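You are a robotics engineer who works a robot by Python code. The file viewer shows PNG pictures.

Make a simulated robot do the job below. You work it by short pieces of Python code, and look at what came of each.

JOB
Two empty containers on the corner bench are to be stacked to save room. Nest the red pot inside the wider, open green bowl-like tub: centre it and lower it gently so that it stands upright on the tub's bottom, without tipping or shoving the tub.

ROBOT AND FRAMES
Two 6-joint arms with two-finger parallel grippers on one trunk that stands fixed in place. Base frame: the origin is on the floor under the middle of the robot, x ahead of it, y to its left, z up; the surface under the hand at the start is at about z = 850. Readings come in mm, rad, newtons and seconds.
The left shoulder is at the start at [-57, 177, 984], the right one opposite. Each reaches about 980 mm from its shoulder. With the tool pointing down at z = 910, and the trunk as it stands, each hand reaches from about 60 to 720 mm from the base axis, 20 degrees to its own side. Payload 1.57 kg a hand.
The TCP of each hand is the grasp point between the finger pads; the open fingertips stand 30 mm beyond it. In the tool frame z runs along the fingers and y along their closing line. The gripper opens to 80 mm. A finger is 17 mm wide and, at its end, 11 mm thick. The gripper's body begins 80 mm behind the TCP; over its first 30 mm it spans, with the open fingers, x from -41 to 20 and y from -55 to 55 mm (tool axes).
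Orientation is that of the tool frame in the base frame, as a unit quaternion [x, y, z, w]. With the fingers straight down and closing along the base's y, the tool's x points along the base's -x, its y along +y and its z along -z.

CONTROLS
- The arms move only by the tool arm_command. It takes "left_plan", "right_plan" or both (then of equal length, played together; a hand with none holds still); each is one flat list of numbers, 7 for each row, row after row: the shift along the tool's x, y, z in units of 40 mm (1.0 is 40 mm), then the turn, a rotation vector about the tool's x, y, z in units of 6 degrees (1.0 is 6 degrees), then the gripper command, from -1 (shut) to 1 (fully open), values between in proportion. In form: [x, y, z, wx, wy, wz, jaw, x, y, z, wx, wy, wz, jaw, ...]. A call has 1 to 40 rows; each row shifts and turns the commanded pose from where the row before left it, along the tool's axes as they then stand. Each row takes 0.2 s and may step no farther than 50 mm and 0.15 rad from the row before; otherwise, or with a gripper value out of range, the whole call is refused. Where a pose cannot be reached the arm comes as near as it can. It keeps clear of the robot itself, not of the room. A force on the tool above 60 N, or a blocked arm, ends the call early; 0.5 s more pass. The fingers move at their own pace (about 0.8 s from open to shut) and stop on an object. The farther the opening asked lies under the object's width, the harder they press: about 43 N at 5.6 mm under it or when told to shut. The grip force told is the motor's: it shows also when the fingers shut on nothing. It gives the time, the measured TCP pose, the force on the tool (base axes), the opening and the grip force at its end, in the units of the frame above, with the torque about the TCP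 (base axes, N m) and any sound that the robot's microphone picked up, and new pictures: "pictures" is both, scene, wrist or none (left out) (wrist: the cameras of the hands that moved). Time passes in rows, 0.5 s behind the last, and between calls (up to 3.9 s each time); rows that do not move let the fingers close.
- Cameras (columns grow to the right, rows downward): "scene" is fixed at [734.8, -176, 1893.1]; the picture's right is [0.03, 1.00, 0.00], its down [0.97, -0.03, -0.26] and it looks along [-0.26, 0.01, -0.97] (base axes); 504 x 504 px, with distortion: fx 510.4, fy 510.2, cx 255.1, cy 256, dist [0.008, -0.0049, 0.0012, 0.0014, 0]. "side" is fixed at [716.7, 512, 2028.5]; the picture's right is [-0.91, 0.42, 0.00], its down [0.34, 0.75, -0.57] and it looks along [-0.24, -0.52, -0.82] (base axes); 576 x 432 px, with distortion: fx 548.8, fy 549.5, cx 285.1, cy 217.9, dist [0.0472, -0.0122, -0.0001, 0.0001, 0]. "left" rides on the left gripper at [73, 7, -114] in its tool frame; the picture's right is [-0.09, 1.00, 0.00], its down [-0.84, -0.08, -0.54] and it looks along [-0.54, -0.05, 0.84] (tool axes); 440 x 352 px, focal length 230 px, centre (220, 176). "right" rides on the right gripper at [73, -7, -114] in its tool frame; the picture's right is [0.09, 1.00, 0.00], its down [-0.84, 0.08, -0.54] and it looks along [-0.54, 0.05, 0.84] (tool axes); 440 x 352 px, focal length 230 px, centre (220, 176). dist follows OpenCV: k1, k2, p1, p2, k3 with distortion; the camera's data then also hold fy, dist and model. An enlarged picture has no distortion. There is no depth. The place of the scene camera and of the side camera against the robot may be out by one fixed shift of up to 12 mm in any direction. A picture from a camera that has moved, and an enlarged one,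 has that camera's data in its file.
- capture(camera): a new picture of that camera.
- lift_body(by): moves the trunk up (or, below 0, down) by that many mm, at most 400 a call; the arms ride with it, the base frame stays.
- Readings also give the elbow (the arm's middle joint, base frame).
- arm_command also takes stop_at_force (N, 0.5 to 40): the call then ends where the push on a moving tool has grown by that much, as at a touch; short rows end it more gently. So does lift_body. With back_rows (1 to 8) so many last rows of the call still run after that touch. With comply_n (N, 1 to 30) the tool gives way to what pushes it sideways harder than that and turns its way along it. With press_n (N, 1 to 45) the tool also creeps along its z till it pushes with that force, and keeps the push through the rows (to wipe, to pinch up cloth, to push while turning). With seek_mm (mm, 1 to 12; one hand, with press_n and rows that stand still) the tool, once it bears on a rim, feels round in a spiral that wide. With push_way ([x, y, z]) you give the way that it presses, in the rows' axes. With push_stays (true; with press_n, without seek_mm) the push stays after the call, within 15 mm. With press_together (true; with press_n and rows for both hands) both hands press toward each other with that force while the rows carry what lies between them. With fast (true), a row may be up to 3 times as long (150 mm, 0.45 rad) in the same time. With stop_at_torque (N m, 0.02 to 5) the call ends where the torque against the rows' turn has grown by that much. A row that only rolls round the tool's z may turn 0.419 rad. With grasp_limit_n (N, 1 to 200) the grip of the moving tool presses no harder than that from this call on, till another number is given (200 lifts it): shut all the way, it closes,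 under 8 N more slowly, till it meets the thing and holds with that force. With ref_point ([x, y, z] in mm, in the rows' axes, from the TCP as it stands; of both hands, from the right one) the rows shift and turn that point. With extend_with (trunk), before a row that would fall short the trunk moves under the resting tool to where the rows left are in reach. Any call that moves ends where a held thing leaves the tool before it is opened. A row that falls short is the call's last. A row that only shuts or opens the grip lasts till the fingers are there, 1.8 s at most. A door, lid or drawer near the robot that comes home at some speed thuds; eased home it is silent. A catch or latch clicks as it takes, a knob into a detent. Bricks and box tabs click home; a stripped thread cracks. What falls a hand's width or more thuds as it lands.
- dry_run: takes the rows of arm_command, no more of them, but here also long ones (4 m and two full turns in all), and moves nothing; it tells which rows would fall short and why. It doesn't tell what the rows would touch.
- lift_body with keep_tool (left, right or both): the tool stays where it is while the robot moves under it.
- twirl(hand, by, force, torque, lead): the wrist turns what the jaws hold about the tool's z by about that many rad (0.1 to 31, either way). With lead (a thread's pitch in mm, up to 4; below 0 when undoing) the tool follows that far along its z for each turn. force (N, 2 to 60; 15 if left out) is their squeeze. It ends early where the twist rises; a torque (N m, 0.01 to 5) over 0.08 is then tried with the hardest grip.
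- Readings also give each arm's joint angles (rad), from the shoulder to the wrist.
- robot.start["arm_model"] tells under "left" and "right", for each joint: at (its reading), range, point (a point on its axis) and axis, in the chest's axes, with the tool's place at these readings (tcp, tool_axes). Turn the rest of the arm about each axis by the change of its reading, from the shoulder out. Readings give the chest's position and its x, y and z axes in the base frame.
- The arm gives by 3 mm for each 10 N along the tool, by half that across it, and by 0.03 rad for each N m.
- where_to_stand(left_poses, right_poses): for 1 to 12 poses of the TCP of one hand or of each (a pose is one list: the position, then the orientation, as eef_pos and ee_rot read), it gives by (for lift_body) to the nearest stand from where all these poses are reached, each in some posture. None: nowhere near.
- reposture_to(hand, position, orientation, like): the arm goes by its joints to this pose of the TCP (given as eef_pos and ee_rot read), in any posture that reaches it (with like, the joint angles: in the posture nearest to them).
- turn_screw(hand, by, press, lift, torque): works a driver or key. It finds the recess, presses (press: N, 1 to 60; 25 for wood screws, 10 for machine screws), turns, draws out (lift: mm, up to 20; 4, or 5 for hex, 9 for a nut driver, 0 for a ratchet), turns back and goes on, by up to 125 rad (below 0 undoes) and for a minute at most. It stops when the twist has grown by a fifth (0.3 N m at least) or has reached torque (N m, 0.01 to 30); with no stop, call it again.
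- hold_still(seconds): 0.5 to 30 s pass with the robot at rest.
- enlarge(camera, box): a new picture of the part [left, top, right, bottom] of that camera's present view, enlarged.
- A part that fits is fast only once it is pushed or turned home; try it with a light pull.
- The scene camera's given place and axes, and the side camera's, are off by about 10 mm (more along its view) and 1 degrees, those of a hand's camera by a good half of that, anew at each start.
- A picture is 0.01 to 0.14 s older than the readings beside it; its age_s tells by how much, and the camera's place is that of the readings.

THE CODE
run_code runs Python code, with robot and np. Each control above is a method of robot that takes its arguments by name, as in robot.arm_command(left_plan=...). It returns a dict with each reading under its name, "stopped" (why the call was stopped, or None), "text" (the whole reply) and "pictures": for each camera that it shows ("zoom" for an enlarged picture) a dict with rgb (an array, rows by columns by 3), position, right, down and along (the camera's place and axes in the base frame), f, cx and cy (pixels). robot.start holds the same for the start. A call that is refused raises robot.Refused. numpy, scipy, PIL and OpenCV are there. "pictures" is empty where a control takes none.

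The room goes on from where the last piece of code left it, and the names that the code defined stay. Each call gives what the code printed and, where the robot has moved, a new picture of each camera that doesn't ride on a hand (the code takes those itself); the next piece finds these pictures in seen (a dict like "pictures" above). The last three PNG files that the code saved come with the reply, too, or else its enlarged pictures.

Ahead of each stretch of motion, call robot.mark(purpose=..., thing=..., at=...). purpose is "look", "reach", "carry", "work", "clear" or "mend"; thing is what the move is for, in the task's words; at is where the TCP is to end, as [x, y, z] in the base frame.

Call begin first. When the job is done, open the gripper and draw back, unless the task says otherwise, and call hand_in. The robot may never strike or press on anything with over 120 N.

Request:
begin()

```text
The code runs in /workdir/runs/start0.
t: 0.0
left_eef_pos: [413.3, 39.0, 1246.7]
left_ee_rot: [0.001, 1.0, -0.001, 0.001]
left_contact_force: [-0.4, -0.1, 0.8]
left_moment: [-0.01, 0.01, -0.02]
left_opening: 80.1
left_grasp_force: 0.1
left_joint angles: [-0.335, 0.241, 0.0, 0.829, -0.049, 1.429, 0.337]
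left_elbow: [68.0, 150.0, 1300.3]
right_eef_pos: [372.7, -305.1, 1239.0]
right_ee_rot: [0.0, 1.0, -0.001, 0.0]
right_contact_force: [0.4, -0.3, 0.1]
right_moment: [0.01, -0.03, 0.0]
right_opening: 80.2
right_grasp_force: 0.1
right_joint angles: [0.347, 0.073, 0.0, 0.923, 0.051, 1.429, -0.351]
right_elbow: [16.5, -184.7, 1320.3]
trunk travel left (down, up): [-267.0, 61.0]
chest position: [-87.9, -0.0, 987.7]
chest axes: [[0.9889, -0.0004, -0.1487], [0.0004, 1.0, 0.0], [0.1487, -0.0001, 0.9889]]
at 0 s; pictures: scene, side
```

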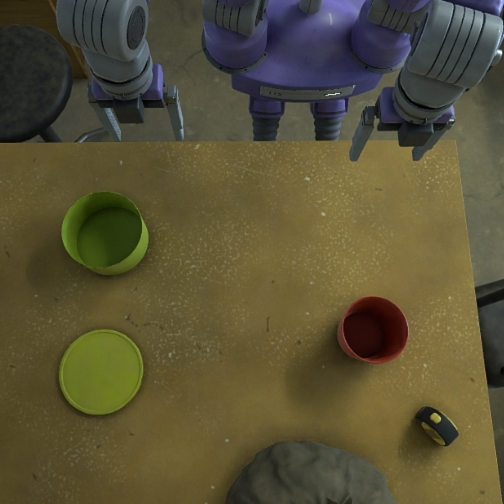

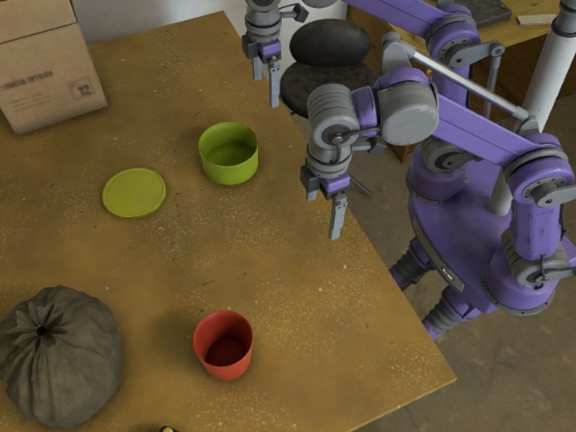

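```python
print(robot.start.keys())
for k,v in robot.start['pictures'].items():
    print(k,{a:b for a,b in v.items() if a!='rgb'})
from PIL import Image
Z={}
for n,c,b in [('sp','scene',[325,280,425,380]),('st','scene',[55,180,160,285]),('dp','side',[175,295,275,395]),('dt','side',[180,105,280,205])]:
    r=robot.enlarge(camera=c,box=b)
    Z[n]=r['pictures']['zoom']
    print(n,{a:b for a,b in Z[n].items() if a!='rgb'},Z[n]['rgb'].shape)
Image.fromarray(np.hstack([Z['sp']['rgb'],Z['st']['rgb']])).save('a.png')
Image.fromarray(np.hstack([Z['dp']['rgb'],Z['dt']['rgb']])).save('b.png')
print(robot.start['arm_model'])
```

```text
dict_keys(['stopped', 'text', 't', 'left_eef_pos', 'left_ee_rot', 'left_contact_force', 'left_moment', 'left_opening', 'left_grasp_force', 'left_joint angles', 'left_elbow', 'right_eef_pos', 'right_ee_rot', 'right_contact_force', 'right_moment', 'right_opening', 'right_grasp_force', 'right_joint angles', 'right_elbow', 'trunk travel left (down, up)', 'chest position', 'chest axes', 'pictures', 'arm_model'])
scene {'position': array([ 734.8, -176. , 1893.1]), 'right': array([0.031 , 0.9995, 0.    ]), 'down': array([ 0.9652, -0.03  , -0.2598]), 'along': array([-0.2597,  0.0081, -0.9657]), 'f': 510.4, 'cx': 255.1, 'cy': 256.0, 'fy': 510.2, 'dist': array([ 0.008 , -0.0049,  0.0012,  0.0014,  0.    ]), 'model': 'radial', 'age_s': 0.121}
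right {'position': array([ 299.1, -313.3, 1351.8]), 'right': array([-0.0915,  0.9958, -0.    ]), 'down': array([0.8371, 0.0769, 0.5416]), 'along': array([ 0.5393,  0.0495, -0.8407]), 'f': 229.5, 'cx': 220.0, 'cy': 176.0, 'age_s': 0.112}
left {'position': array([ 337. ,   47.5, 1359.4]), 'right': array([ 0.0939,  0.9955, -0.001 ]), 'down': array([ 0.8365, -0.0784,  0.5423]), 'along': array([ 0.5398, -0.0517, -0.8402]), 'f': 229.5, 'cx': 220.0, 'cy': 176.0, 'age_s': 0.118}
side {'position': array([ 716.7,  512. , 2028.5]), 'right': array([-0.9097,  0.4153,  0.    ]), 'down': array([ 0.3404,  0.7458, -0.5726]), 'along': array([-0.2378, -0.5209, -0.8198]), 'f': 548.8, 'cx': 285.1, 'cy': 217.9, 'fy': 549.5, 'dist': array([ 0.0472, -0.0122, -0.0001,  0.0001,  0.    ]), 'model': 'radial', 'age_s': 0.089}
sp {'position': array([ 734.8, -176. , 1893.1]), 'right': array([0.031 , 0.9995, 0.    ]), 'down': array([ 0.9652, -0.03  , -0.2598]), 'along': array([-0.2597,  0.0081, -0.9657]), 'f': 2575.1, 'cx': -351.6, 'cy': -120.5, 'age_s': 0.121} (504, 504, 3)
st {'position': array([ 734.8, -176. , 1893.1]), 'right': array([0.031 , 0.9995, 0.    ]), 'down': array([ 0.9652, -0.03  , -0.2598]), 'along': array([-0.2597,  0.0081, -0.9657]), 'f': 2445.4, 'cx': 959.7, 'cy': 364.9, 'age_s': 0.121} (504, 504, 3)
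dp {'position': array([ 716.7,  512. , 2028.5]), 'right': array([-0.9097,  0.4153,  0.    ]), 'down': array([ 0.3404,  0.7458, -0.5726]), 'along': array([-0.2378, -0.5209, -0.8198]), 'f': 2406.1, 'cx': 550.8, 'cy': -337.0, 'age_s': 0.089} (435, 576, 3)
dt {'position': array([ 716.7,  512. , 2028.5]), 'right': array([-0.9097,  0.4153,  0.    ]), 'down': array([ 0.3404,  0.7458, -0.5726]), 'along': array([-0.2378, -0.5209, -0.8198]), 'f': 2396.4, 'cx': 528.2, 'cy': 491.4, 'age_s': 0.089} (435, 576, 3)
{'left': {'at': [-0.33423, 0.24016, 0.0, 0.82903, -0.04869, 1.42925, 0.33702], 'range': [[-2.25147, 2.25147], [-0.90757, 1.46608], [0.0, 0.0], [0.48869, 2.9147], [-2.86234, 2.86234], [-2.00713, 2.00713], [-3.00197, 3.00197]], 'point': [[30.0, 176.6, -161.9], [30.0, 176.6, 0.0], [53.1, 168.5, 100.0], [107.1, 149.8, 333.4], [327.7, 73.1, 547.4], [422.2, 40.3, 547.4], [431.9, 40.3, 483.1]], 'axis': [[0.0, 0.0, 1.0], [0.0, 0.0, 0.0], [0.0, 0.0, 0.0], [0.0, 0.0, 0.0], [-0.9446, 0.3281, 0.0], [0.3277, 0.9435, 0.0487], [-0.1491, 0.0007, 0.9888]], 'slides': [False, False, False, False, False, False, False], 'tcp': [455.0, 40.2, 329.8], 'tool_axes': [[-0.9888, 0.0007, -0.1491], [0.0008, 1.0, -0.0006], [0.1491, -0.0007, -0.9888]]}, 'right': {'at': [0.34715, 0.0733, 0.0, 0.9238, 0.05131, 1.43012, -0.35029], 'range': [[-2.25147, 2.25147], [-0.90757, 1.46608], [0.0, 0.0], [0.48869, 2.9147], [-2.86234, 2.86234], [-2.00713, 2.00713], [-3.00197, 3.00197]], 'point': [[30.0, -176.6, -161.9], [30.0, -176.6, 0.0], [37.1, -179.1, 102.7], [53.6, -185.1, 342.3], [291.3, -271.1, 533.3], [385.4, -305.1, 533.3], [395.0, -305.1, 469.0]], 'axis': [[0.0, 0.0, -1.0], [0.0, 0.0, 0.0], [0.0, 0.0, 0.0], [0.0, 0.0, 0.0], [0.9403, -0.3402, 0.0], [0.3398, 0.9391, 0.0513], [0.149, 0.0, -0.9888]], 'slides': [False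, False, False, False, False, False, False], 'tcp': [418.1, -305.1, 315.7], 'tool_axes': [[-0.9888, 0.0004, -0.149], [0.0004, 1.0, 0.0001], [0.149, 0.0, -0.9888]]}}
at 0 s; pictures: a.png, b.png
```

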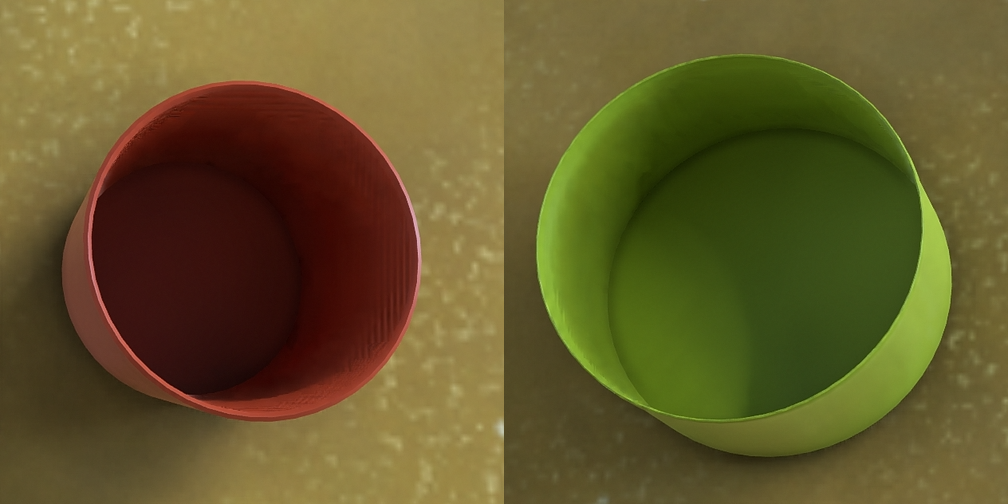

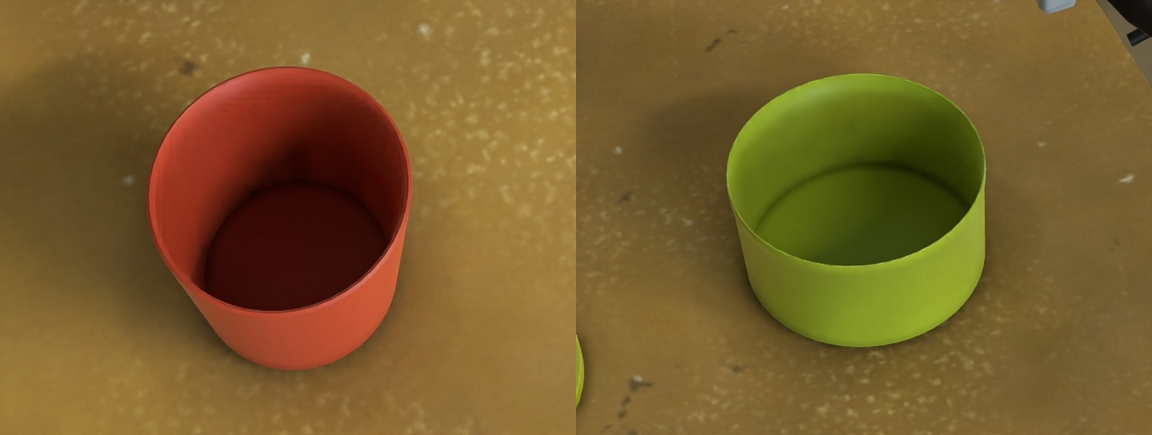

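```python
import cv2
H={}
for c in ['left','right']:
    H[c]=robot.capture(camera=c)['pictures'][c]
    print({a:b for a,b in H[c].items() if a!='rgb'})
Image.fromarray(np.hstack([H['left']['rgb'],H['right']['rgb']])).resize((1760,704),Image.LANCZOS).save('a.png')
```

```text
{'position': array([ 337. ,   47.5, 1359.4]), 'right': array([ 0.0939,  0.9955, -0.001 ]), 'down': array([ 0.8365, -0.0784,  0.5423]), 'along': array([ 0.5398, -0.0517, -0.8402]), 'f': 229.5, 'cx': 220.0, 'cy': 176.0, 'age_s': 0.118}
{'position': array([ 299.1, -313.3, 1351.8]), 'right': array([-0.0915,  0.9958, -0.    ]), 'down': array([0.8371, 0.0769, 0.5416]), 'along': array([ 0.5393,  0.0495, -0.8407]), 'f': 229.5, 'cx': 220.0, 'cy': 176.0, 'age_s': 0.112}
at 0 s; pictures: a.png
```

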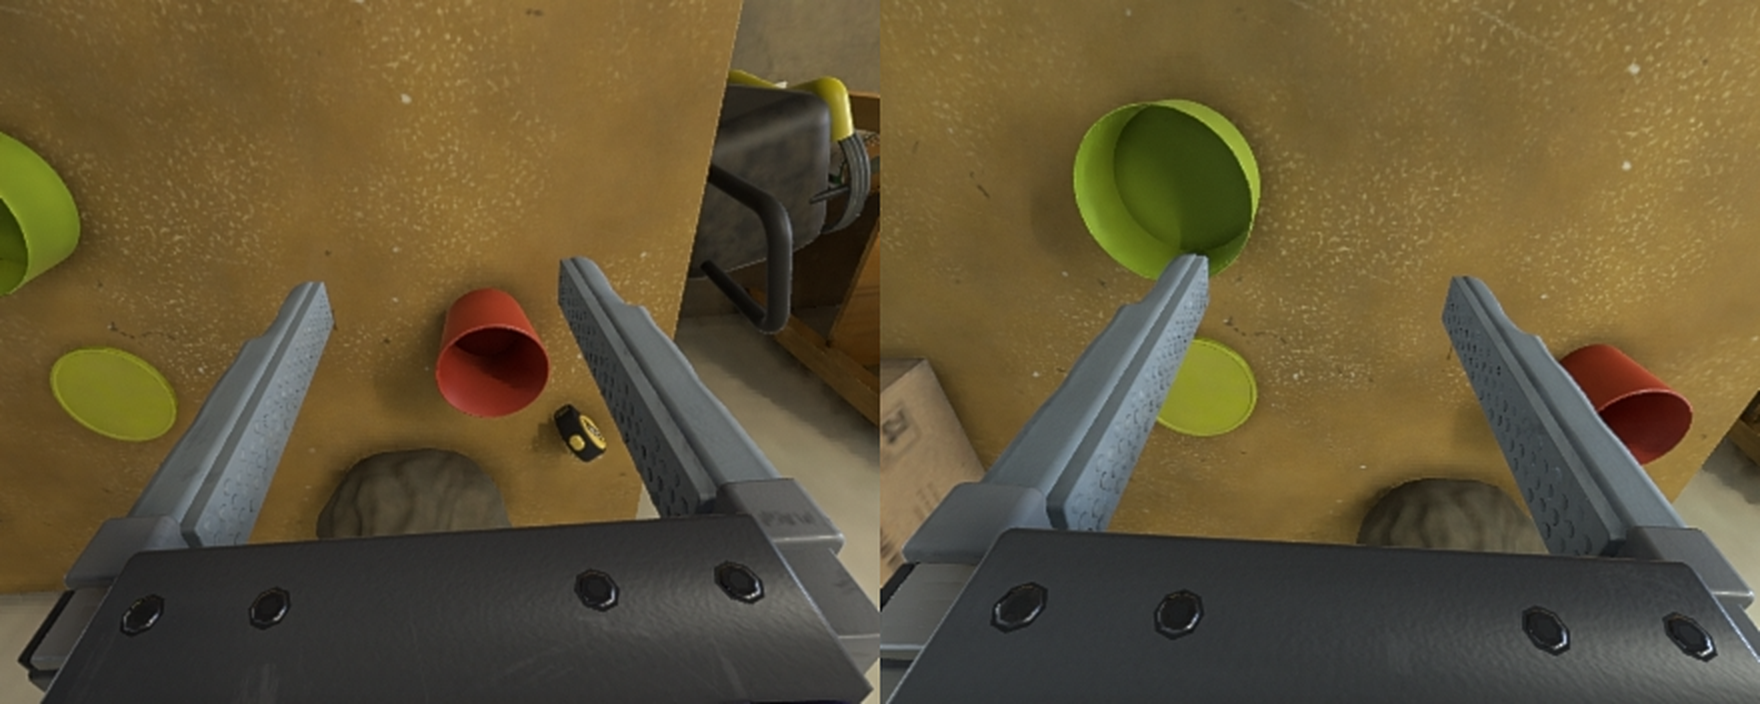

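```python
for n,c,b in [('lp','left',[200,135,300,215]),('rt','right',[80,40,210,144])]:
    r=robot.enlarge(camera=c,box=b)
    Z[n]=r['pictures']['zoom']
    print(n,{a:b for a,b in Z[n].items() if a!='rgb'},Z[n]['rgb'].shape)
Image.fromarray(Z['lp']['rgb']).save('a.png');Image.fromarray(Z['rt']['rgb']).save('b.png')
```

```text
lp {'position': array([ 337. ,   47.5, 1359.4]), 'right': array([ 0.0939,  0.9955, -0.001 ]), 'down': array([ 0.8365, -0.0784,  0.5423]), 'along': array([ 0.5398, -0.0517, -0.8402]), 'f': 1009.7, 'cx': 88.0, 'cy': 180.4, 'age_s': 0.118} (352, 440, 3)
rt {'position': array([ 299.1, -313.3, 1351.8]), 'right': array([-0.0915,  0.9958, -0.    ]), 'down': array([0.8371, 0.0769, 0.5416]), 'along': array([ 0.5393,  0.0495, -0.8407]), 'f': 776.7, 'cx': 473.8, 'cy': 460.3, 'age_s': 0.112} (352, 440, 3)
at 0 s; pictures: a.png, b.png
```

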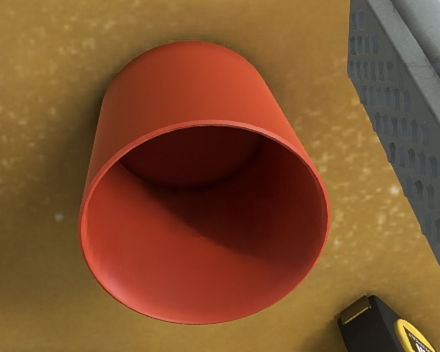

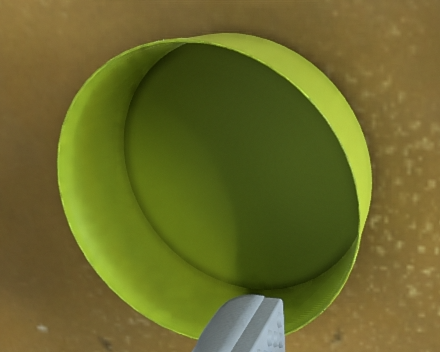

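```python
from scipy.optimize import least_squares
from scipy.spatial.transform import Rotation as Rot
def proj(cam,P):
    d=np.atleast_2d(P)-cam['position']
    z=d@cam['along']
    return np.stack([cam['cx']+cam['f']*(d@cam['right'])/z, cam['cy']+cam['f']*(d@cam['down'])/z],1)
def ray(cam,u,v):
    return cam['along']+cam['right']*(u-cam['cx'])/cam['f']+cam['down']*(v-cam['cy'])/cam['f']
def onz(cam,u,v,z):
    d=ray(cam,u,v); return cam['position']+d*(z-cam['position'][2])/d[2]
def circ(x,y,z,r,n=180):
    a=np.linspace(0,2*np.pi,n,endpoint=False)
    return np.stack([x+r*np.cos(a),y+r*np.sin(a),np.full(n,z)],1)
def seg(cam,kind):
    im=cam['rgb'].astype(float); R,G,B=im[...,0],im[...,1],im[...,2]
    m=(R>1.65*G) if kind=='red' else ((G>R*0.99)&(B<0.6*G))
    m=cv2.morphologyEx(m.astype(np.uint8),cv2.MORPH_OPEN,np.ones((3,3),np.uint8))
    cs,_=cv2.findContours(m,cv2.RETR_EXTERNAL,cv2.CHAIN_APPROX_NONE)
    return max(cs,key=cv2.contourArea)[:,0,:].astype(float)+0.5
from scipy.spatial import ConvexHull
def silres(cam,C,p):
    x,y,z0,z1,r0,r1=p[:6]
    q=proj(cam,np.vstack([circ(x,y,z0,r0),circ(x,y,z1,r1)]))
    e=ConvexHull(q).equations
    return (C@e[:,:2].T+e[:,2]).max(1)
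def fit(names,kind,p0,rims={}):
    Cs={n:seg(Z[n],kind)[::4] for n in names}
    def f(p):
        out=[]
        for i,n in enumerate(names):
            cam=dict(Z[n]); o=p[6+2*i:8+2*i]
            cam['cx']+=o[0]*cam['f']/1000; cam['cy']+=o[1]*cam['f']/1000
            out.append(silres(cam,Cs[n],p)/2)
            if n in rims:
                q=proj(cam,circ(p[0],p[1],p[3],p[5])); e=ConvexHull(q).equations
                out.append((np.array(rims[n])@e[:,:2].T+e[:,2]).max(1))
            out.append(o/(10 if n[0] in 'lr' else 15))
        return np.concatenate(out)
    s=least_squares(f,np.r_[p0,np.zeros(2*len(names))],loss='soft_l1',diff_step=None,x_scale=1.0)
    ims=[]
    for i,n in enumerate(names):
        cam=dict(Z[n]); o=s.x[6+2*i:8+2*i]
        cam['cx']+=o[0]*cam['f']/1000; cam['cy']+=o[1]*cam['f']/1000
        im=cam['rgb'].copy()
        for c in Cs[n]: im[int(c[1]),int(c[0])]=(0,0,255)
        x,y,z0,z1,r0,r1=s.x[:6]
        for q in proj(cam,np.vstack([circ(x,y,z0,r0,90),circ(x,y,z1,r1,90)])):
            cv2.circle(im,(int(q[0]),int(q[1])),1,(255,255,255),-1)
        pad=np.zeros((504,im.shape[1],3),np.uint8); pad[:im.shape[0]]=im; ims.append(pad)
    return s.x,np.hstack(ims)
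pp,im=fit(['sp','dp','lp'],'red',[620,40,850,970,50,62],{'sp':[(88,250),(100,315),(130,365)],'dp':[(270,313),(330,303),(380,264)],'lp':[(200,120),(140,137),(270,132)]});print(pp.round(1));Image.fromarray(im).save('a.png')
pt,im=fit(['st','dt','rt'],'green',[420,-480,850,930,78,80],{'st':[(230,421),(300,405),(380,337),(418,250)],'dt':[(280,266),(340,255),(200,247)],'rt':[(310,98),(352,170),(250,55)]});print(pt.round(1));Image.fromarray(im).save('b.png')
```

```text
[621.3  62.1 818.9 940.   48.3  62.6 -11.8   5.6 -25.4  -4.1  31.4  28.2]
[ 432.1 -451.9  854.4  936.7   75.1   79.   -14.8  -17.8   -6.7   -5.2
   24.5  -25.7]
at 0 s; pictures: a.png, b.png
```

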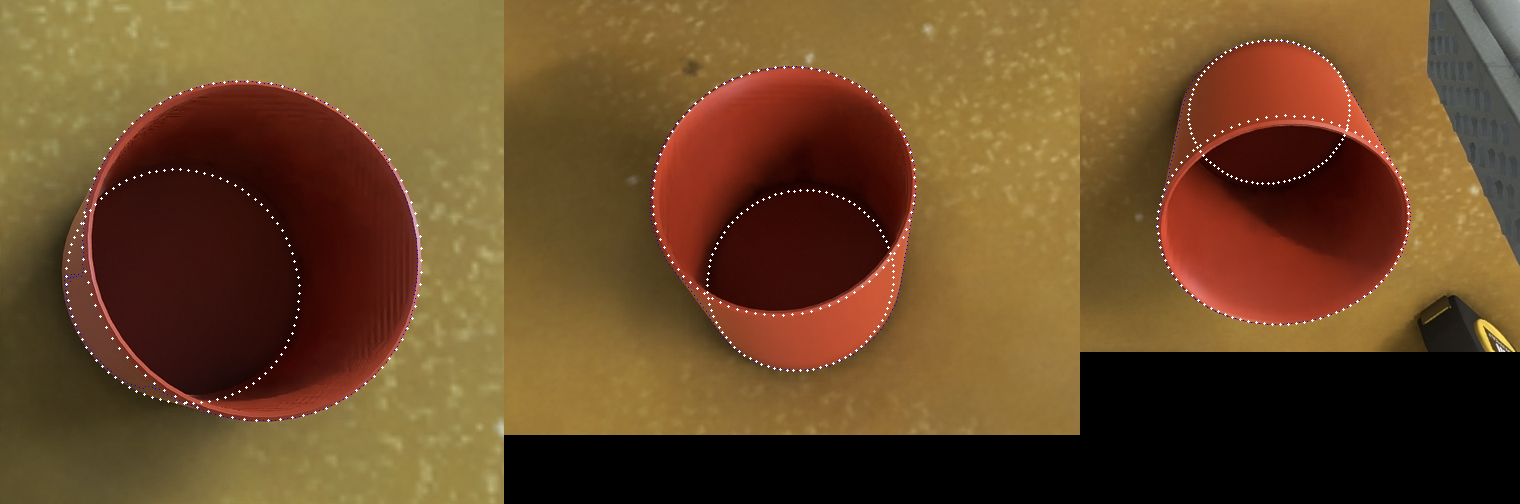

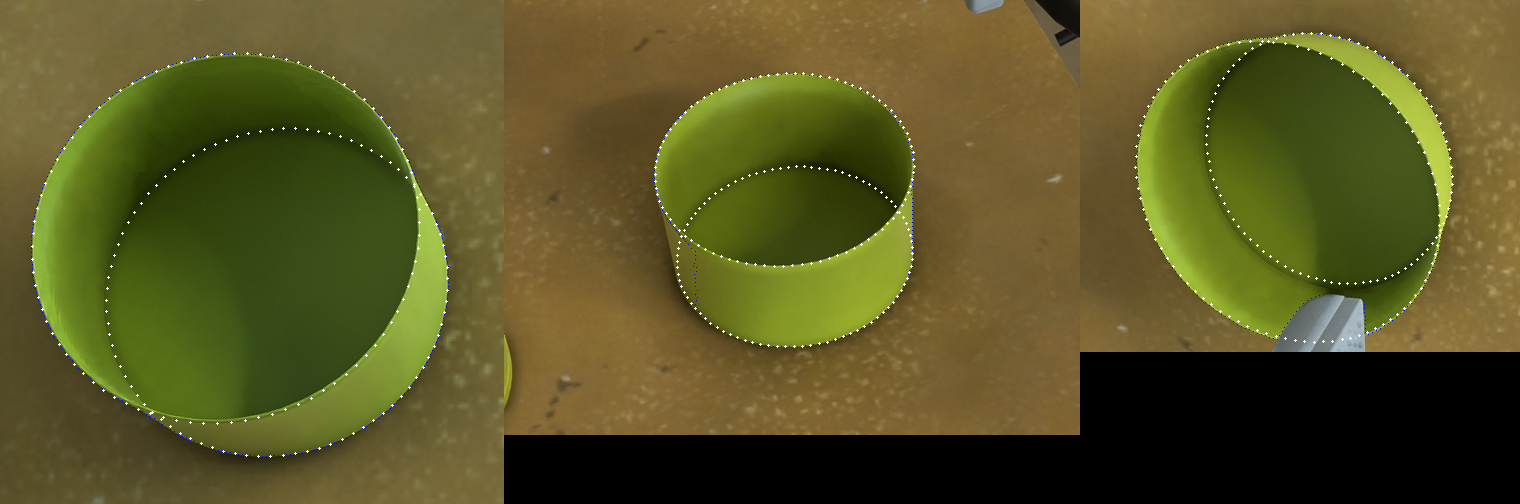

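```python
S=robot.start['pictures']
def projd(cam,P):
    d=np.atleast_2d(P)-cam['position']; z=d@cam['along']
    x=(d@cam['right'])/z; y=(d@cam['down'])/z
    if 'dist' in cam:
        k1,k2,p1,p2,k3=cam['dist']; r2=x*x+y*y; k=1+k1*r2+k2*r2*r2
        x,y=x*k+2*p1*x*y+p2*(r2+2*x*x), y*k+p1*(r2+2*y*y)+2*p2*x*y
    return np.stack([cam['cx']+cam['f']*x, cam['cy']+cam.get('fy',cam['f'])*y],1)
X0,X1,Y0,Y1=200,950,-750,350
gx,gy=np.meshgrid(np.arange(X0,X1),np.arange(Y0,Y1),indexing='ij')
def ortho(cam,z=850):
    q=projd(cam,np.stack([gx.ravel(),gy.ravel(),np.full(gx.size,z)],1)).reshape(*gx.shape,2).astype(np.float32)-0.5
    return cv2.remap(cam['rgb'],q[...,0],q[...,1],cv2.INTER_CUBIC)
O={k:ortho(S[k]) for k in S}
Image.fromarray(np.vstack([np.hstack([O['scene'],O['side']]),np.hstack([O['left'],O['right']])])).save('a.png')
for n,c,b in [('sr','scene',[80,70,200,170]),('sl','scene',[340,85,460,185]),('dl','side',[280,150,390,250]),('dr','side',[215,20,325,120])]:
    Z[n]=robot.enlarge(camera=c,box=b)['pictures']['zoom']
Image.fromarray(np.hstack([Z['sr']['rgb'],Z['sl']['rgb']])).save('b.png')
Image.fromarray(np.hstack([Z['dr']['rgb'][:430],Z['dl']['rgb'][:430]])).save('c.png')
```

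```text
at 0 s; pictures: b.png, c.png
```

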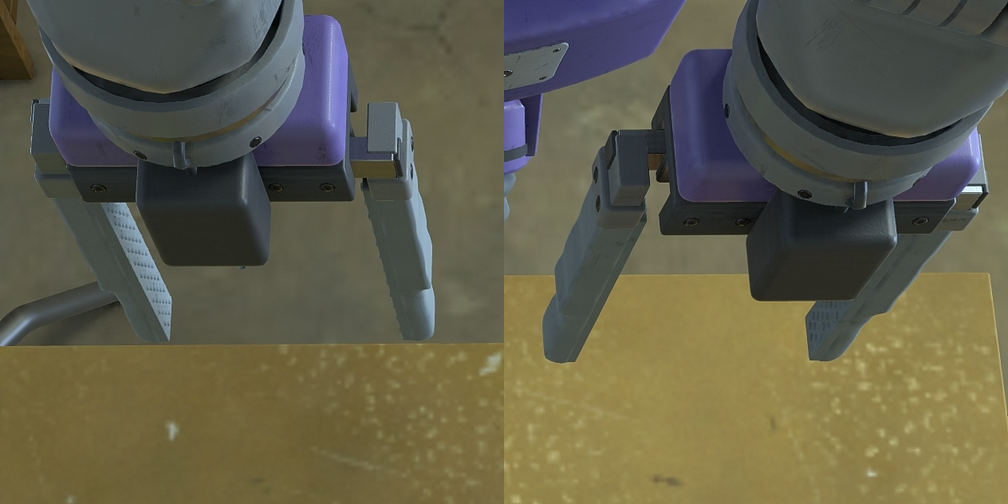

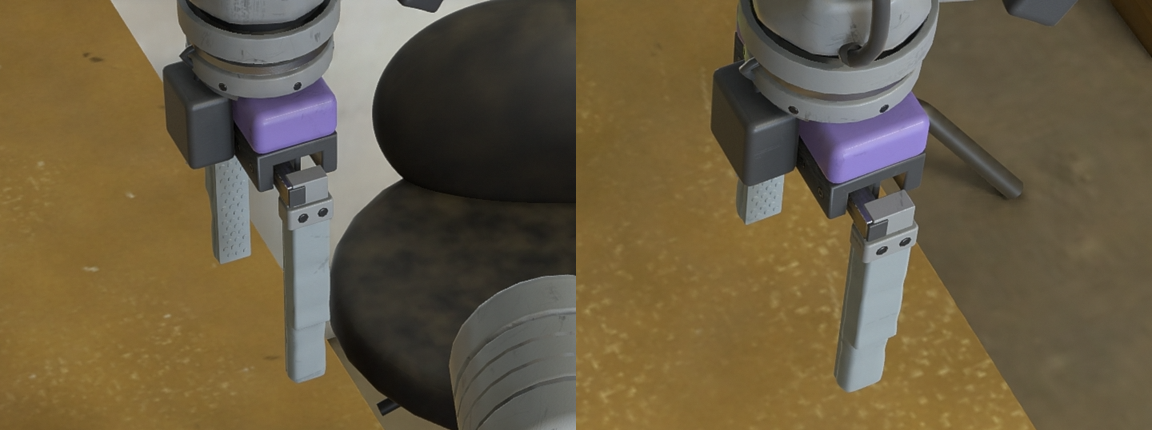

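View /workdir/runs/start0/a.png

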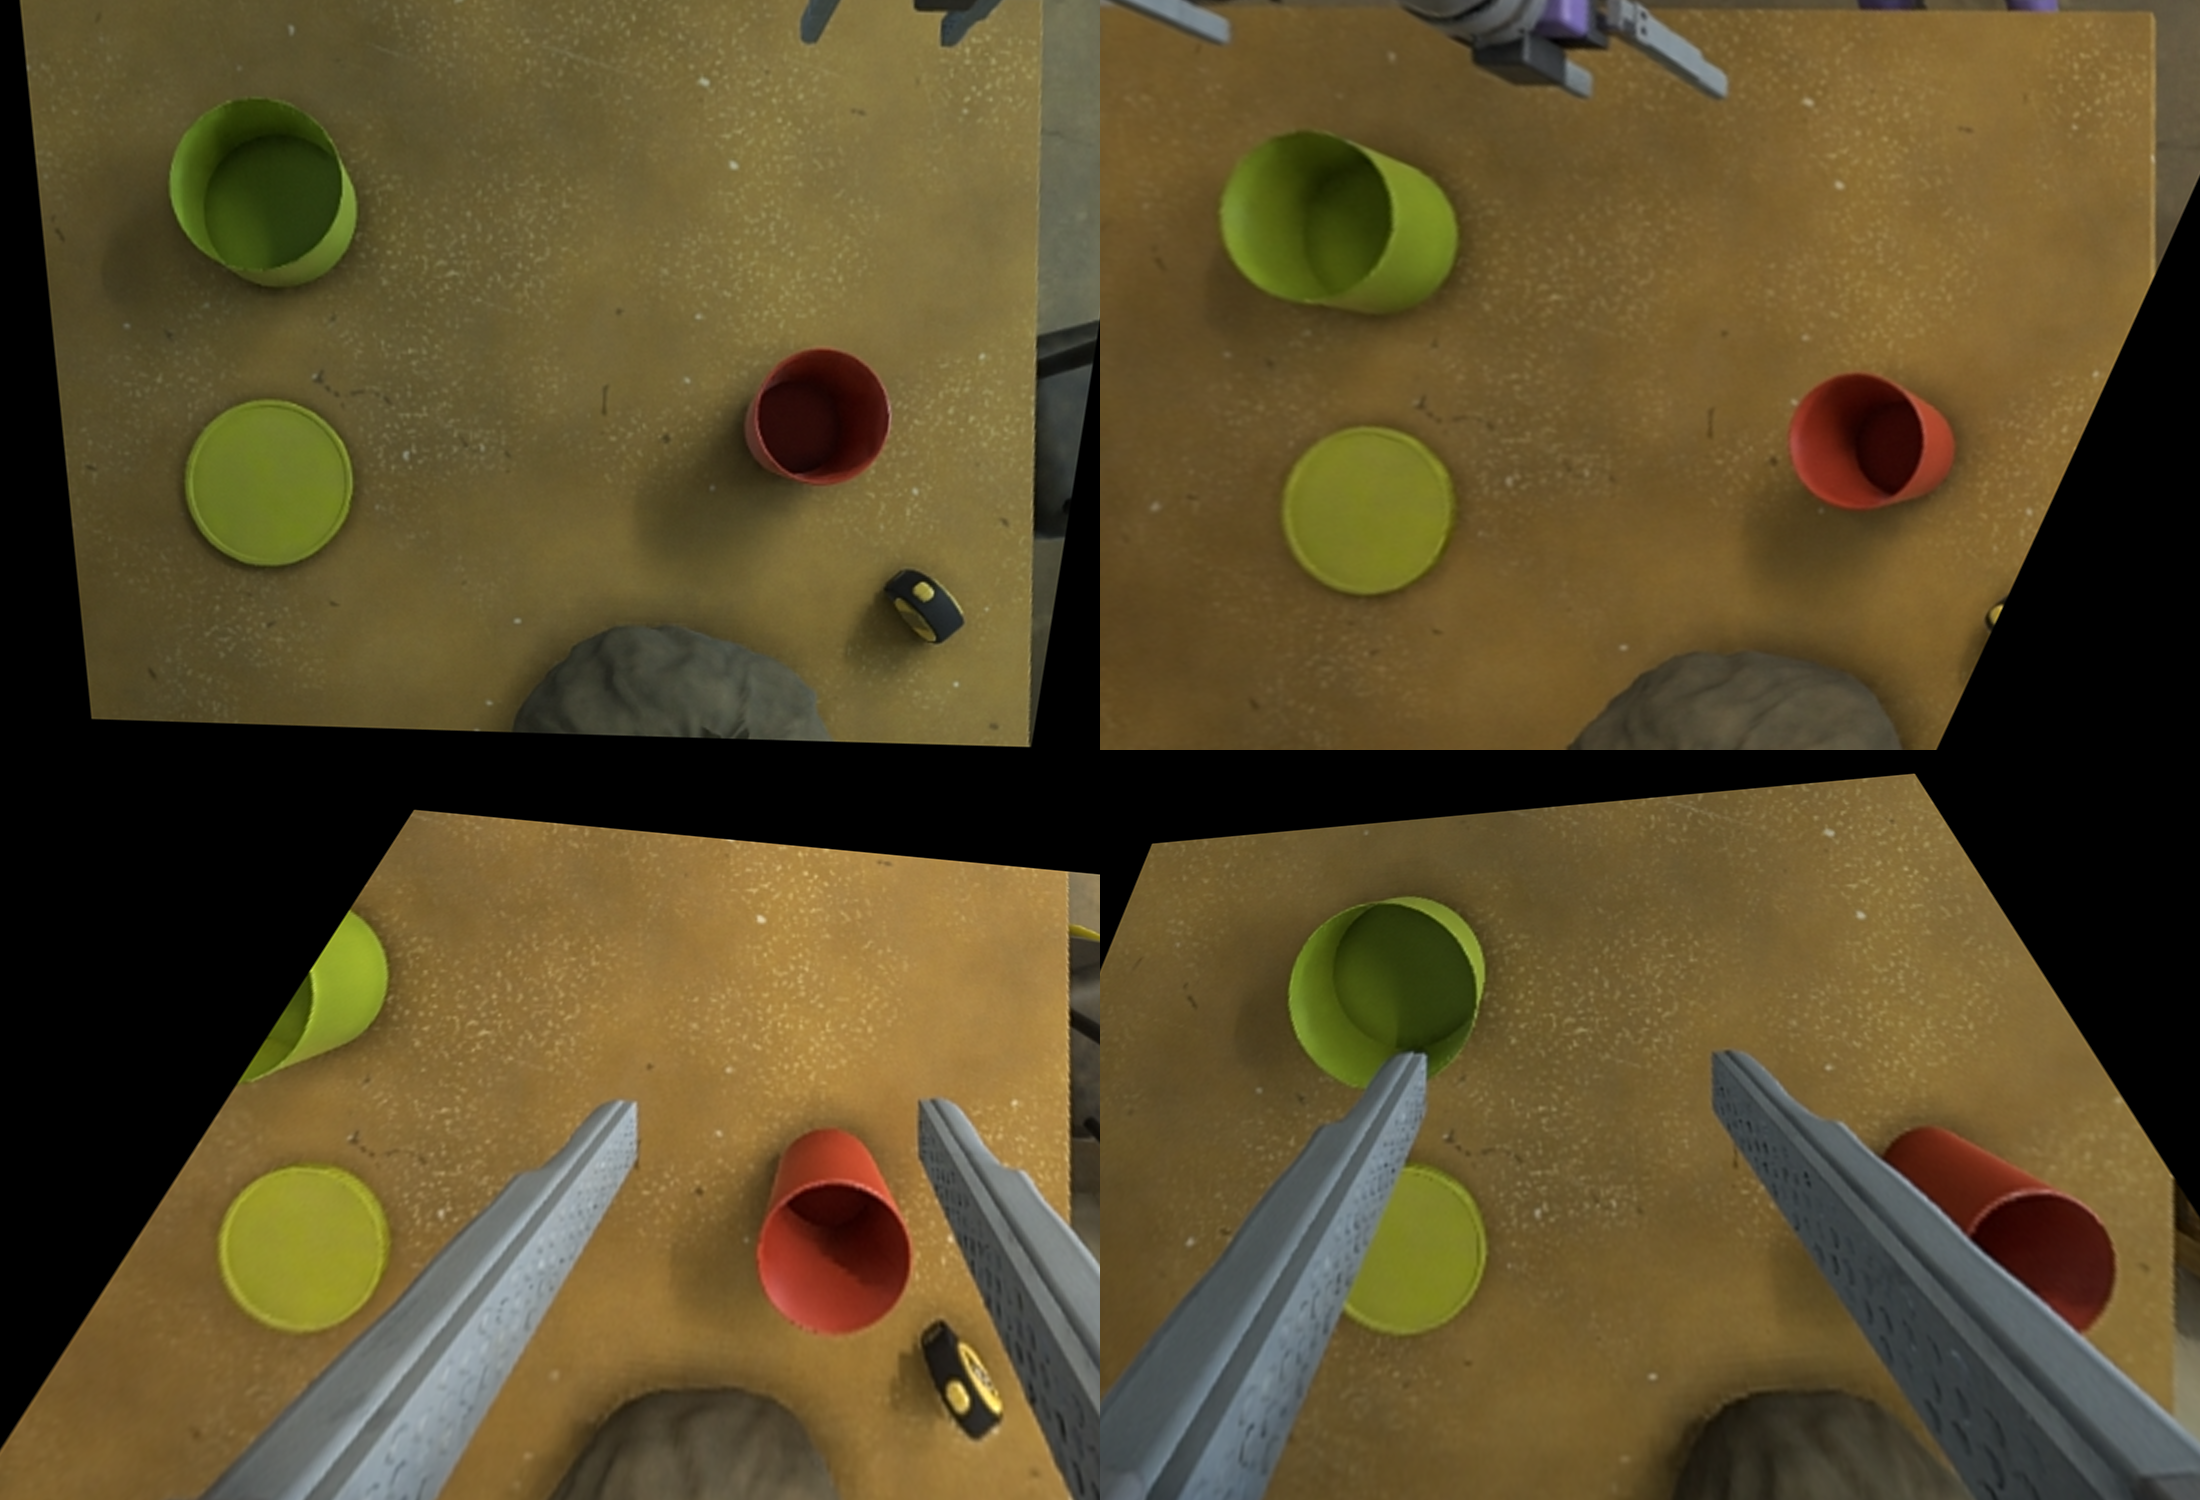

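```python
ims=[]
for n,c,b in [('l1','left',[130,120,190,168]),('l2','left',[255,115,315,163]),('r1','right',[130,115,190,163]),('r2','right',[255,120,315,168])]:
    Z[n]=robot.enlarge(camera=c,box=b)['pictures']['zoom']; ims.append(Z[n]['rgb'])
Image.fromarray(np.vstack([np.hstack(ims[:2]),np.hstack(ims[2:])])).save('d.png')
def hp(im):
    g=cv2.cvtColor(im,cv2.COLOR_RGB2GRAY).astype(np.float32)
    return cv2.GaussianBlur(g,(0,0),1.5)-cv2.GaussianBlur(g,(0,0),7)
def tmask(im):
    im=cv2.GaussianBlur(im,(0,0),3).astype(float); R,G,B=im[...,0],im[...,1],im[...,2]
    m=(R>G*1.0)&(R<1.6*G)&(B<0.72*G)&(B>0.28*G)&(G>40)
    return cv2.erode(m.astype(np.uint8),np.ones((15,15),np.uint8))
def match(Oa,Ob,h=28,s=50,step=30,thr=0.6):
    A,B=hp(Oa),hp(Ob); ma,mb=tmask(Oa),tmask(Ob); out={}
    for i in range(h,A.shape[0]-h,step):
        for j in range(h,A.shape[1]-h,step):
            if ma[i-h:i+h+1,j-h:j+h+1].min()==0: continue
            i0,j0=max(0,i-h-s),max(0,j-h-s)
            r=cv2.matchTemplate(B[i0:i+h+s+1,j0:j+h+s+1],A[i-h:i+h+1,j-h:j+h+1],cv2.TM_CCOEFF_NORMED)
            a,b=np.unravel_index(r.argmax(),r.shape)
            if r[a,b]<thr or a in(0,r.shape[0]-1) or b in (0,r.shape[1]-1): continue
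            ii,jj=i0+a+h,j0+b+h
            if mb[ii-h:ii+h+1,jj-h:jj+h+1].min()==0: continue
            da=0.5*(r[a-1,b]-r[a+1,b])/(r[a-1,b]-2*r[a,b]+r[a+1,b]); db=0.5*(r[a,b-1]-r[a,b+1])/(r[a,b-1]-2*r[a,b]+r[a,b+1])
            out[(i,j)]=(ii+da,jj+db)
    return out
M={k:match(O['scene'],O[k]) for k in ['side','left','right']}
print({k:len(v) for k,v in M.items()})
```

```text
{'side': 329, 'left': 175, 'right': 204}
at 0 s; pictures: d.png
```

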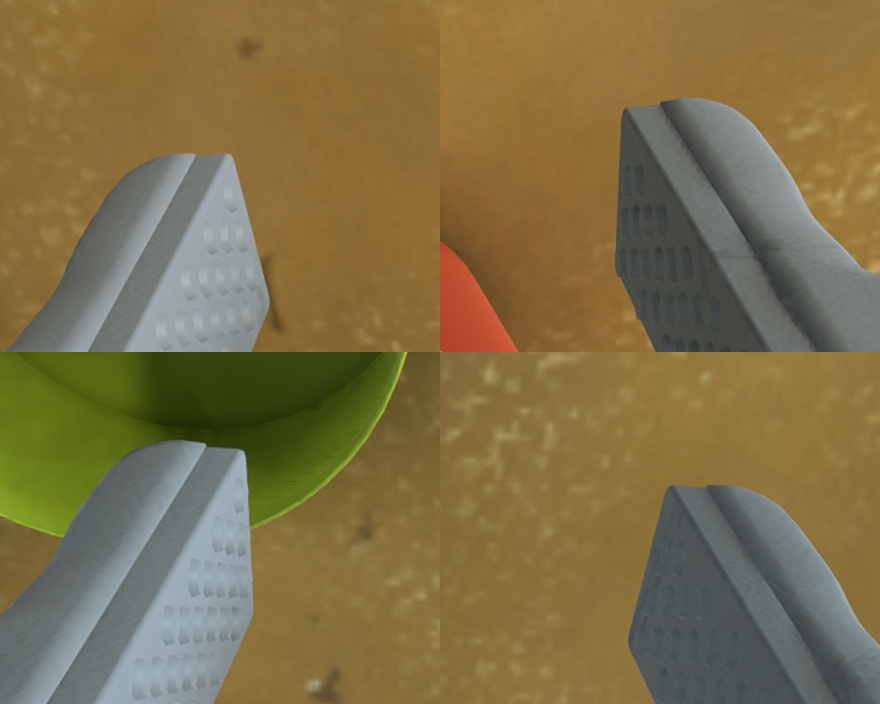

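```python
st=robot.start
def tool2base(h,p,r=None):
    r=r or st
    return np.array(r[h+'_eef_pos'])+Rot.from_quat(r[h+'_ee_rot']).apply(p)
tips=[('sr','scene','right',(-1,-1),(170,340)),('sr','scene','right',(1,-1),(172,298)),('sr','scene','right',(-1,1),(402,338)),
('sl','scene','left',(-1,1),(305,359)),('sl','scene','left',(1,1),(302,316)),('sl','scene','left',(-1,-1),(72,361)),
('dr','side','right',(-1,-1),(221,263)),('dr','side','right',(1,-1),(251,256)),('dl','side','left',(-1,-1),(171,224)),('dl','side','left',(1,-1),(204,213)),
('l1','left','left',(1,-1),(231,153)),('l1','left','left',(-1,-1),(270,303)),('l2','left','left',(1,1),(183,108)),('l2','left','left',(-1,1),(175,270)),
('r1','right','right',(1,-1),(245,97)),('r1','right','right',(-1,-1),(254,257)),('r2','right','right',(1,1),(229,133)),('r2','right','right',(-1,1),(188,290))]
names=['scene','side','left','right']
def corr(cam,e):
    c=dict(cam); A=np.stack([cam['right'],cam['down'],cam['along']],1)
    c['position']=cam['position']+A@e[:3]
    A=A@Rot.from_rotvec(e[3:]/1000).as_matrix()
    c['right'],c['down'],c['along']=A.T
    return c
def norm_of(cam,ij,z=850):
    P=np.c_[ij[:,0]+X0,ij[:,1]+Y0,np.full(len(ij),z)]; d=P-cam['position']
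    return np.c_[d@cam['right'],d@cam['down'],d@cam['along']]
def hit(cam,n,z):
    d=n@np.stack([cam['right'],cam['down'],cam['along']]); return cam['position']+d*((z-cam['position'][2])/d[:,2])[:,None]
N={k:(norm_of(S['scene'],np.array(list(M[k].keys()),float)),norm_of(S[k],np.array(list(M[k].values())))) for k in M}
def ba(p,show=False):
    E={k:p[6*i:6*i+6] for i,k in enumerate(names)}; z=850+p[24]; C={k:corr(S[k],E[k]) for k in names}
    out=[]
    for k in N:
        r=(hit(C['scene'],N[k][0],z)-hit(C[k],N[k][1],z))[:,:2]; out.append(r.ravel()/1.0)
        if show: print(k,np.abs(r).mean(0))
    for n,c,h,(sx,sy),uv in tips:
        P=tool2base(h,[sx*(8.5+p[25]),sy*(40+p[26]),30+p[27]]); cam=corr(Z[n],E[c])
        r=(proj(cam,P)[0]-uv)/cam['f']*((P-cam['position'])@cam['along']); out.append(r/(0.4 if c==h else 1.5))
        if show: print(n,r.round(1))
    for k in names:
        out.append(E[k]/(np.array([4,4,5,7,7,7]) if k in('left','right') else np.array([10,10,14,12,12,12])))
    out.append(p[24:28]/np.array([5,1,0.7,1]))
    return np.concatenate(out)
s=least_squares(ba,np.zeros(28),loss='soft_l1',f_scale=3);ba(s.x,True);print(s.x[:24].reshape(4,6).round(1),s.x[24:].round(2))
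E={k:s.x[6*i:6*i+6] for i,k in enumerate(names)}; pba=s.x
Z0=dict(Z)
for n,c in [('sp','scene'),('st','scene'),('dp','side'),('dt','side'),('lp','left'),('rt','right')]: Z[n]=corr(Z0[n],E[c])
def prof(p,ztab):
    x,y,z1,r0,r1,rm,rb=p[:7]
    t=np.linspace(0,1,6); L=[(ztab+rb+(z1-ztab-rb)*u, r0+(r1-r0)*u+4*rm*u*(1-u)) for u in t]
    L+=[(ztab+rb-rb*np.sin(a), r0-rb+rb*np.cos(a)) for a in (0.4,0.8,1.2,1.57)]
    return np.vstack([circ(x,y,z,r,120) for z,r in L])
def hullres(q,C):
    e=ConvexHull(q).equations; return (np.array(C)@e[:,:2].T+e[:,2]).max(1)
def fit2(ns,kind,p0,rims,ztab):
    Cs={n:seg(Z[n],kind)[::4] for n in ns}
    def cm(p,i,n):
        cam=dict(Z[n]); o=p[7+2*i:9+2*i]; cam['cx']+=o[0]*cam['f']/1000; cam['cy']+=o[1]*cam['f']/1000; return cam
    def f(p):
        out=[]
        for i,n in enumerate(ns):
            cam=cm(p,i,n)
            out.append(np.tanh(hullres(proj(cam,prof(p,ztab)),Cs[n])/6)*2)
            if n in rims: out.append(hullres(proj(cam,circ(p[0],p[1],p[2],p[4])),rims[n]))
        out.append(p[7:]/0.7); out.append([(p[6]-5)/4,p[5]/2])
        return np.concatenate(out)
    s=least_squares(f,np.r_[p0,np.zeros(2*len(ns))]); ims=[]
    for i,n in enumerate(ns):
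        cam=cm(s.x,i,n); im=cam['rgb'].copy(); p=s.x
        q=proj(cam,prof(p,ztab)); q=np.vstack([q[ConvexHull(q).vertices],proj(cam,circ(p[0],p[1],p[2],p[4],90))])
        for u in q: cv2.circle(im,(int(u[0]),int(u[1])),1,(255,255,255),-1)
        pad=np.zeros((504,im.shape[1],3),np.uint8); pad[:im.shape[0]]=im; ims.append(pad)
    return s.x,np.hstack(ims)
zt=850+pba[24]
a=onz(Z['sp'],254,251,965); b=onz(Z['st'],226,238,932);print(a,b)
rimP={'sp':[(88,250),(100,315),(130,365)],'dp':[(270,313),(330,303),(380,264)],'lp':[(200,120),(140,137),(270,132)]}
rimT={'st':[(230,421),(300,405),(380,337),(418,250)],'dt':[(280,266),(340,255),(200,247)],'rt':[(310,98),(352,170),(250,55)]}
pp,im=fit2(['sp','dp','lp'],'red',[a[0],a[1],965,50,61,0.5,6],rimP,zt);print(pp.round(1));Image.fromarray(im).save('e.png')
pt,im=fit2(['st','dt','rt'],'green',[b[0],b[1],932,76,79,0.5,4],rimT,zt);print(pt.round(1));Image.fromarray(im).save('f.png')
```

```text
side [0.15512695 0.15524879]
left [0.17794618 0.15912031]
right [0.20050502 0.173219  ]
sr [ 0.  -0.4]
sr [ 0.  -0.5]
sr [ 0.4 -0.4]
sl [0.2 0.7]
sl [-0.4  0.7]
sl [0.  0.7]
dr [ 0.6 -0.1]
dr [ 0.7 -1.2]
dl [-0.4  0.5]
dl [ 0.3 -0.2]
l1 [0.2 0.2]
l1 [0.2 0.2]
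l2 [-0.2  0.1]
l2 [-0.1 -0.3]
r1 [-0.1  0.1]
r1 [-0.1  0.6]
r2 [ 0.1 -0.3]
r2 [ 0.2 -0.3]
[[  3.7  -3.2  -2.5 -14.3  20.4 -14.3]
 [  8.    3.3   3.6  -7.5   6.   -2.3]
 [ -1.4   7.5   0.4  -2.3  -4.7   8.4]
 [ -0.8   6.1   5.5  -0.2  -6.2   9.4]] [ 0.26 -0.39  0.53  0.21]
[639.03490514  71.03824669 965.        ] [ 429.85579392 -443.32770826  932.        ]
[ 6.374e+02  7.170e+01  9.607e+02  4.920e+01  6.140e+01 -1.000e-01
  0.000e+00 -1.000e-01  3.000e-01 -4.000e-01  3.000e-01  5.000e-01
 -4.000e-01]
[ 4.285e+02 -4.430e+02  9.324e+02  7.580e+01  7.870e+01 -0.000e+00
  2.400e+00 -0.000e+00 -1.000e-01 -0.000e+00 -0.000e+00  3.000e-01
 -1.000e-01]
at 0 s; pictures: e.png, f.png
```

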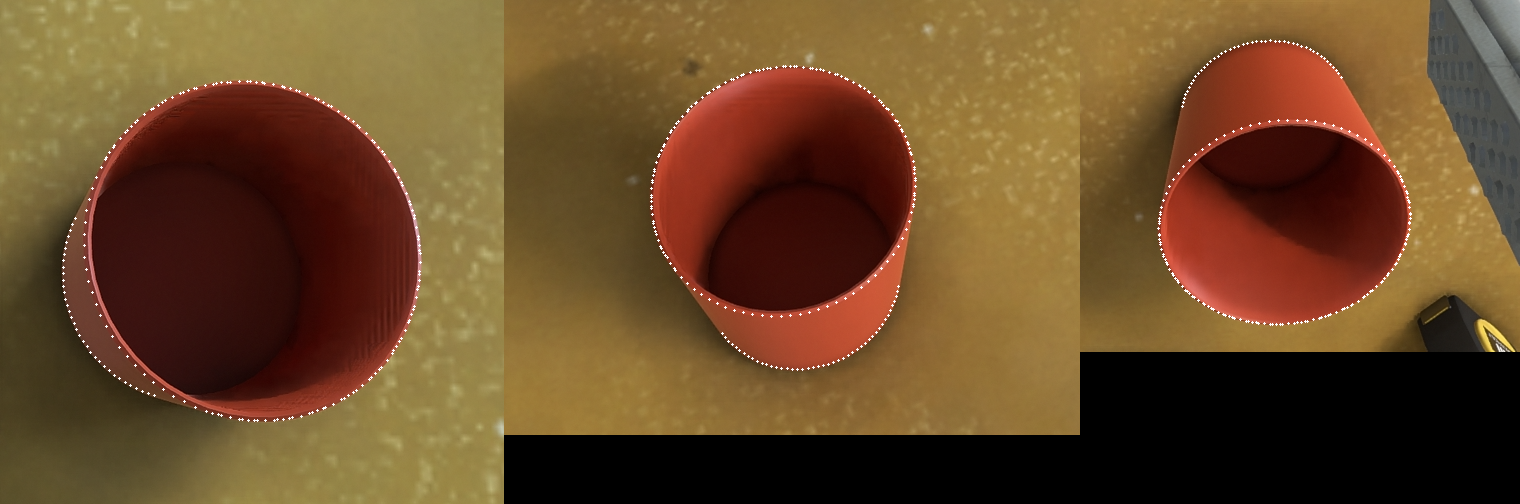

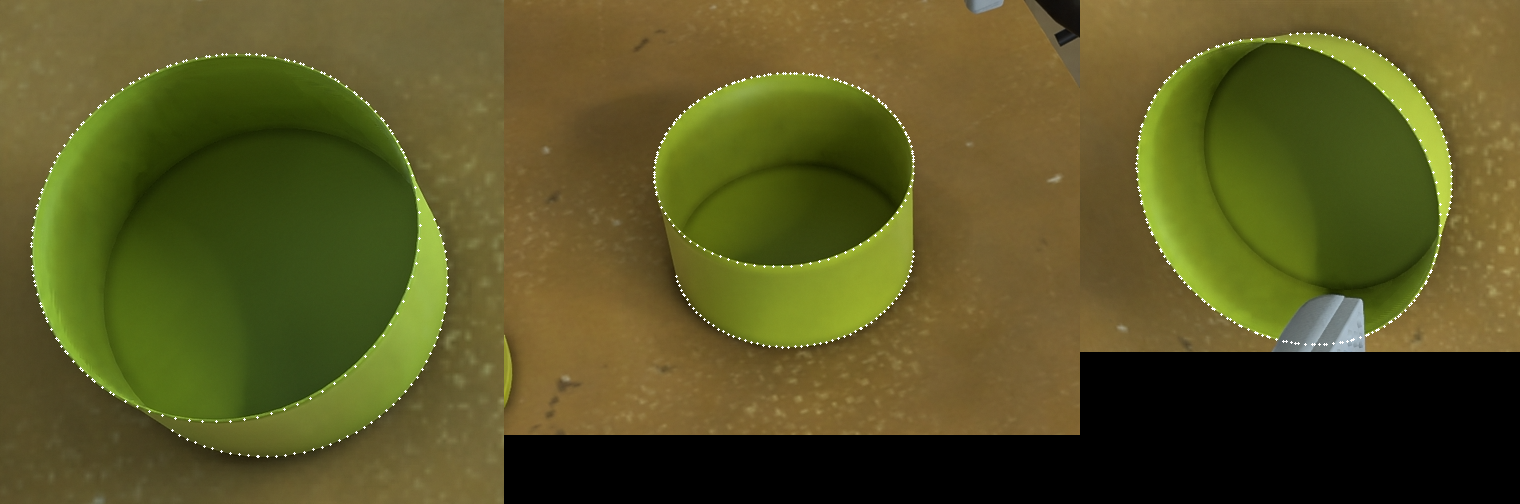

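```python
np.set_printoptions(suppress=True)
Rd=Rot.from_quat([0,1,0,0]); sl=np.arctan((pp[4]-pp[3])/(pp[2]-zt))
Rg=Rot.from_rotvec([sl,0,0])*Rd; zg=Rg.apply([0,0,1]); print(np.degrees(sl),zg)
rim=np.array([pp[0],pp[1]-(pp[4]-1.1),pp[2]]); G=rim+3*zg
off=G-np.array([pp[0],pp[1],zt]); PL=np.array([pt[0],pt[1],zt+3])+off
print(G,PL)
def jaw(mm): return mm/40-1
def rows(p,R,poses):
    out=[]; p=np.array(p,float)
    for q,Q,j in poses:
        out+=list(R.inv().apply(q-p)/40)+list(np.degrees((R.inv()*Q).as_rotvec())/6)+[j]; p,R=np.array(q,float),Q
    return [float(x) for x in out]
p0=np.array(st['right_eef_pos']);R0=Rot.from_quat(st['right_ee_rot'])
up=np.array([0,0,1.])
way=[(G-80*zg,Rg,0),(G,Rg,0),(G+60*up,Rg,-1),((G+PL)/2+115*up,Rg,-1),(PL+110*up,Rg,-1),(PL,Rg,-1),(PL-140*zg,Rg,1)]
print(robot.dry_run(right_plan=rows(p0,R0,way))['text'])
a=robot.enlarge(camera='side',box=[290,0,576,230])
```

```text
6.306565444011279 [ 0.          0.10984821 -0.99394837]
[637.40083307  11.79428935 957.70844195] [ 428.54134178 -503.00320524  960.70844195]
right hand would fall short: row 1, 3 (row 1: the arm is stretched; short by 38.0 mm and 0.017 rad; another posture of the arm reaches the last pose; with extend_with the robot looks for a place from which the rows are in reach)
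at 0 s; pictures: scene, side, 019_zoom.png
```

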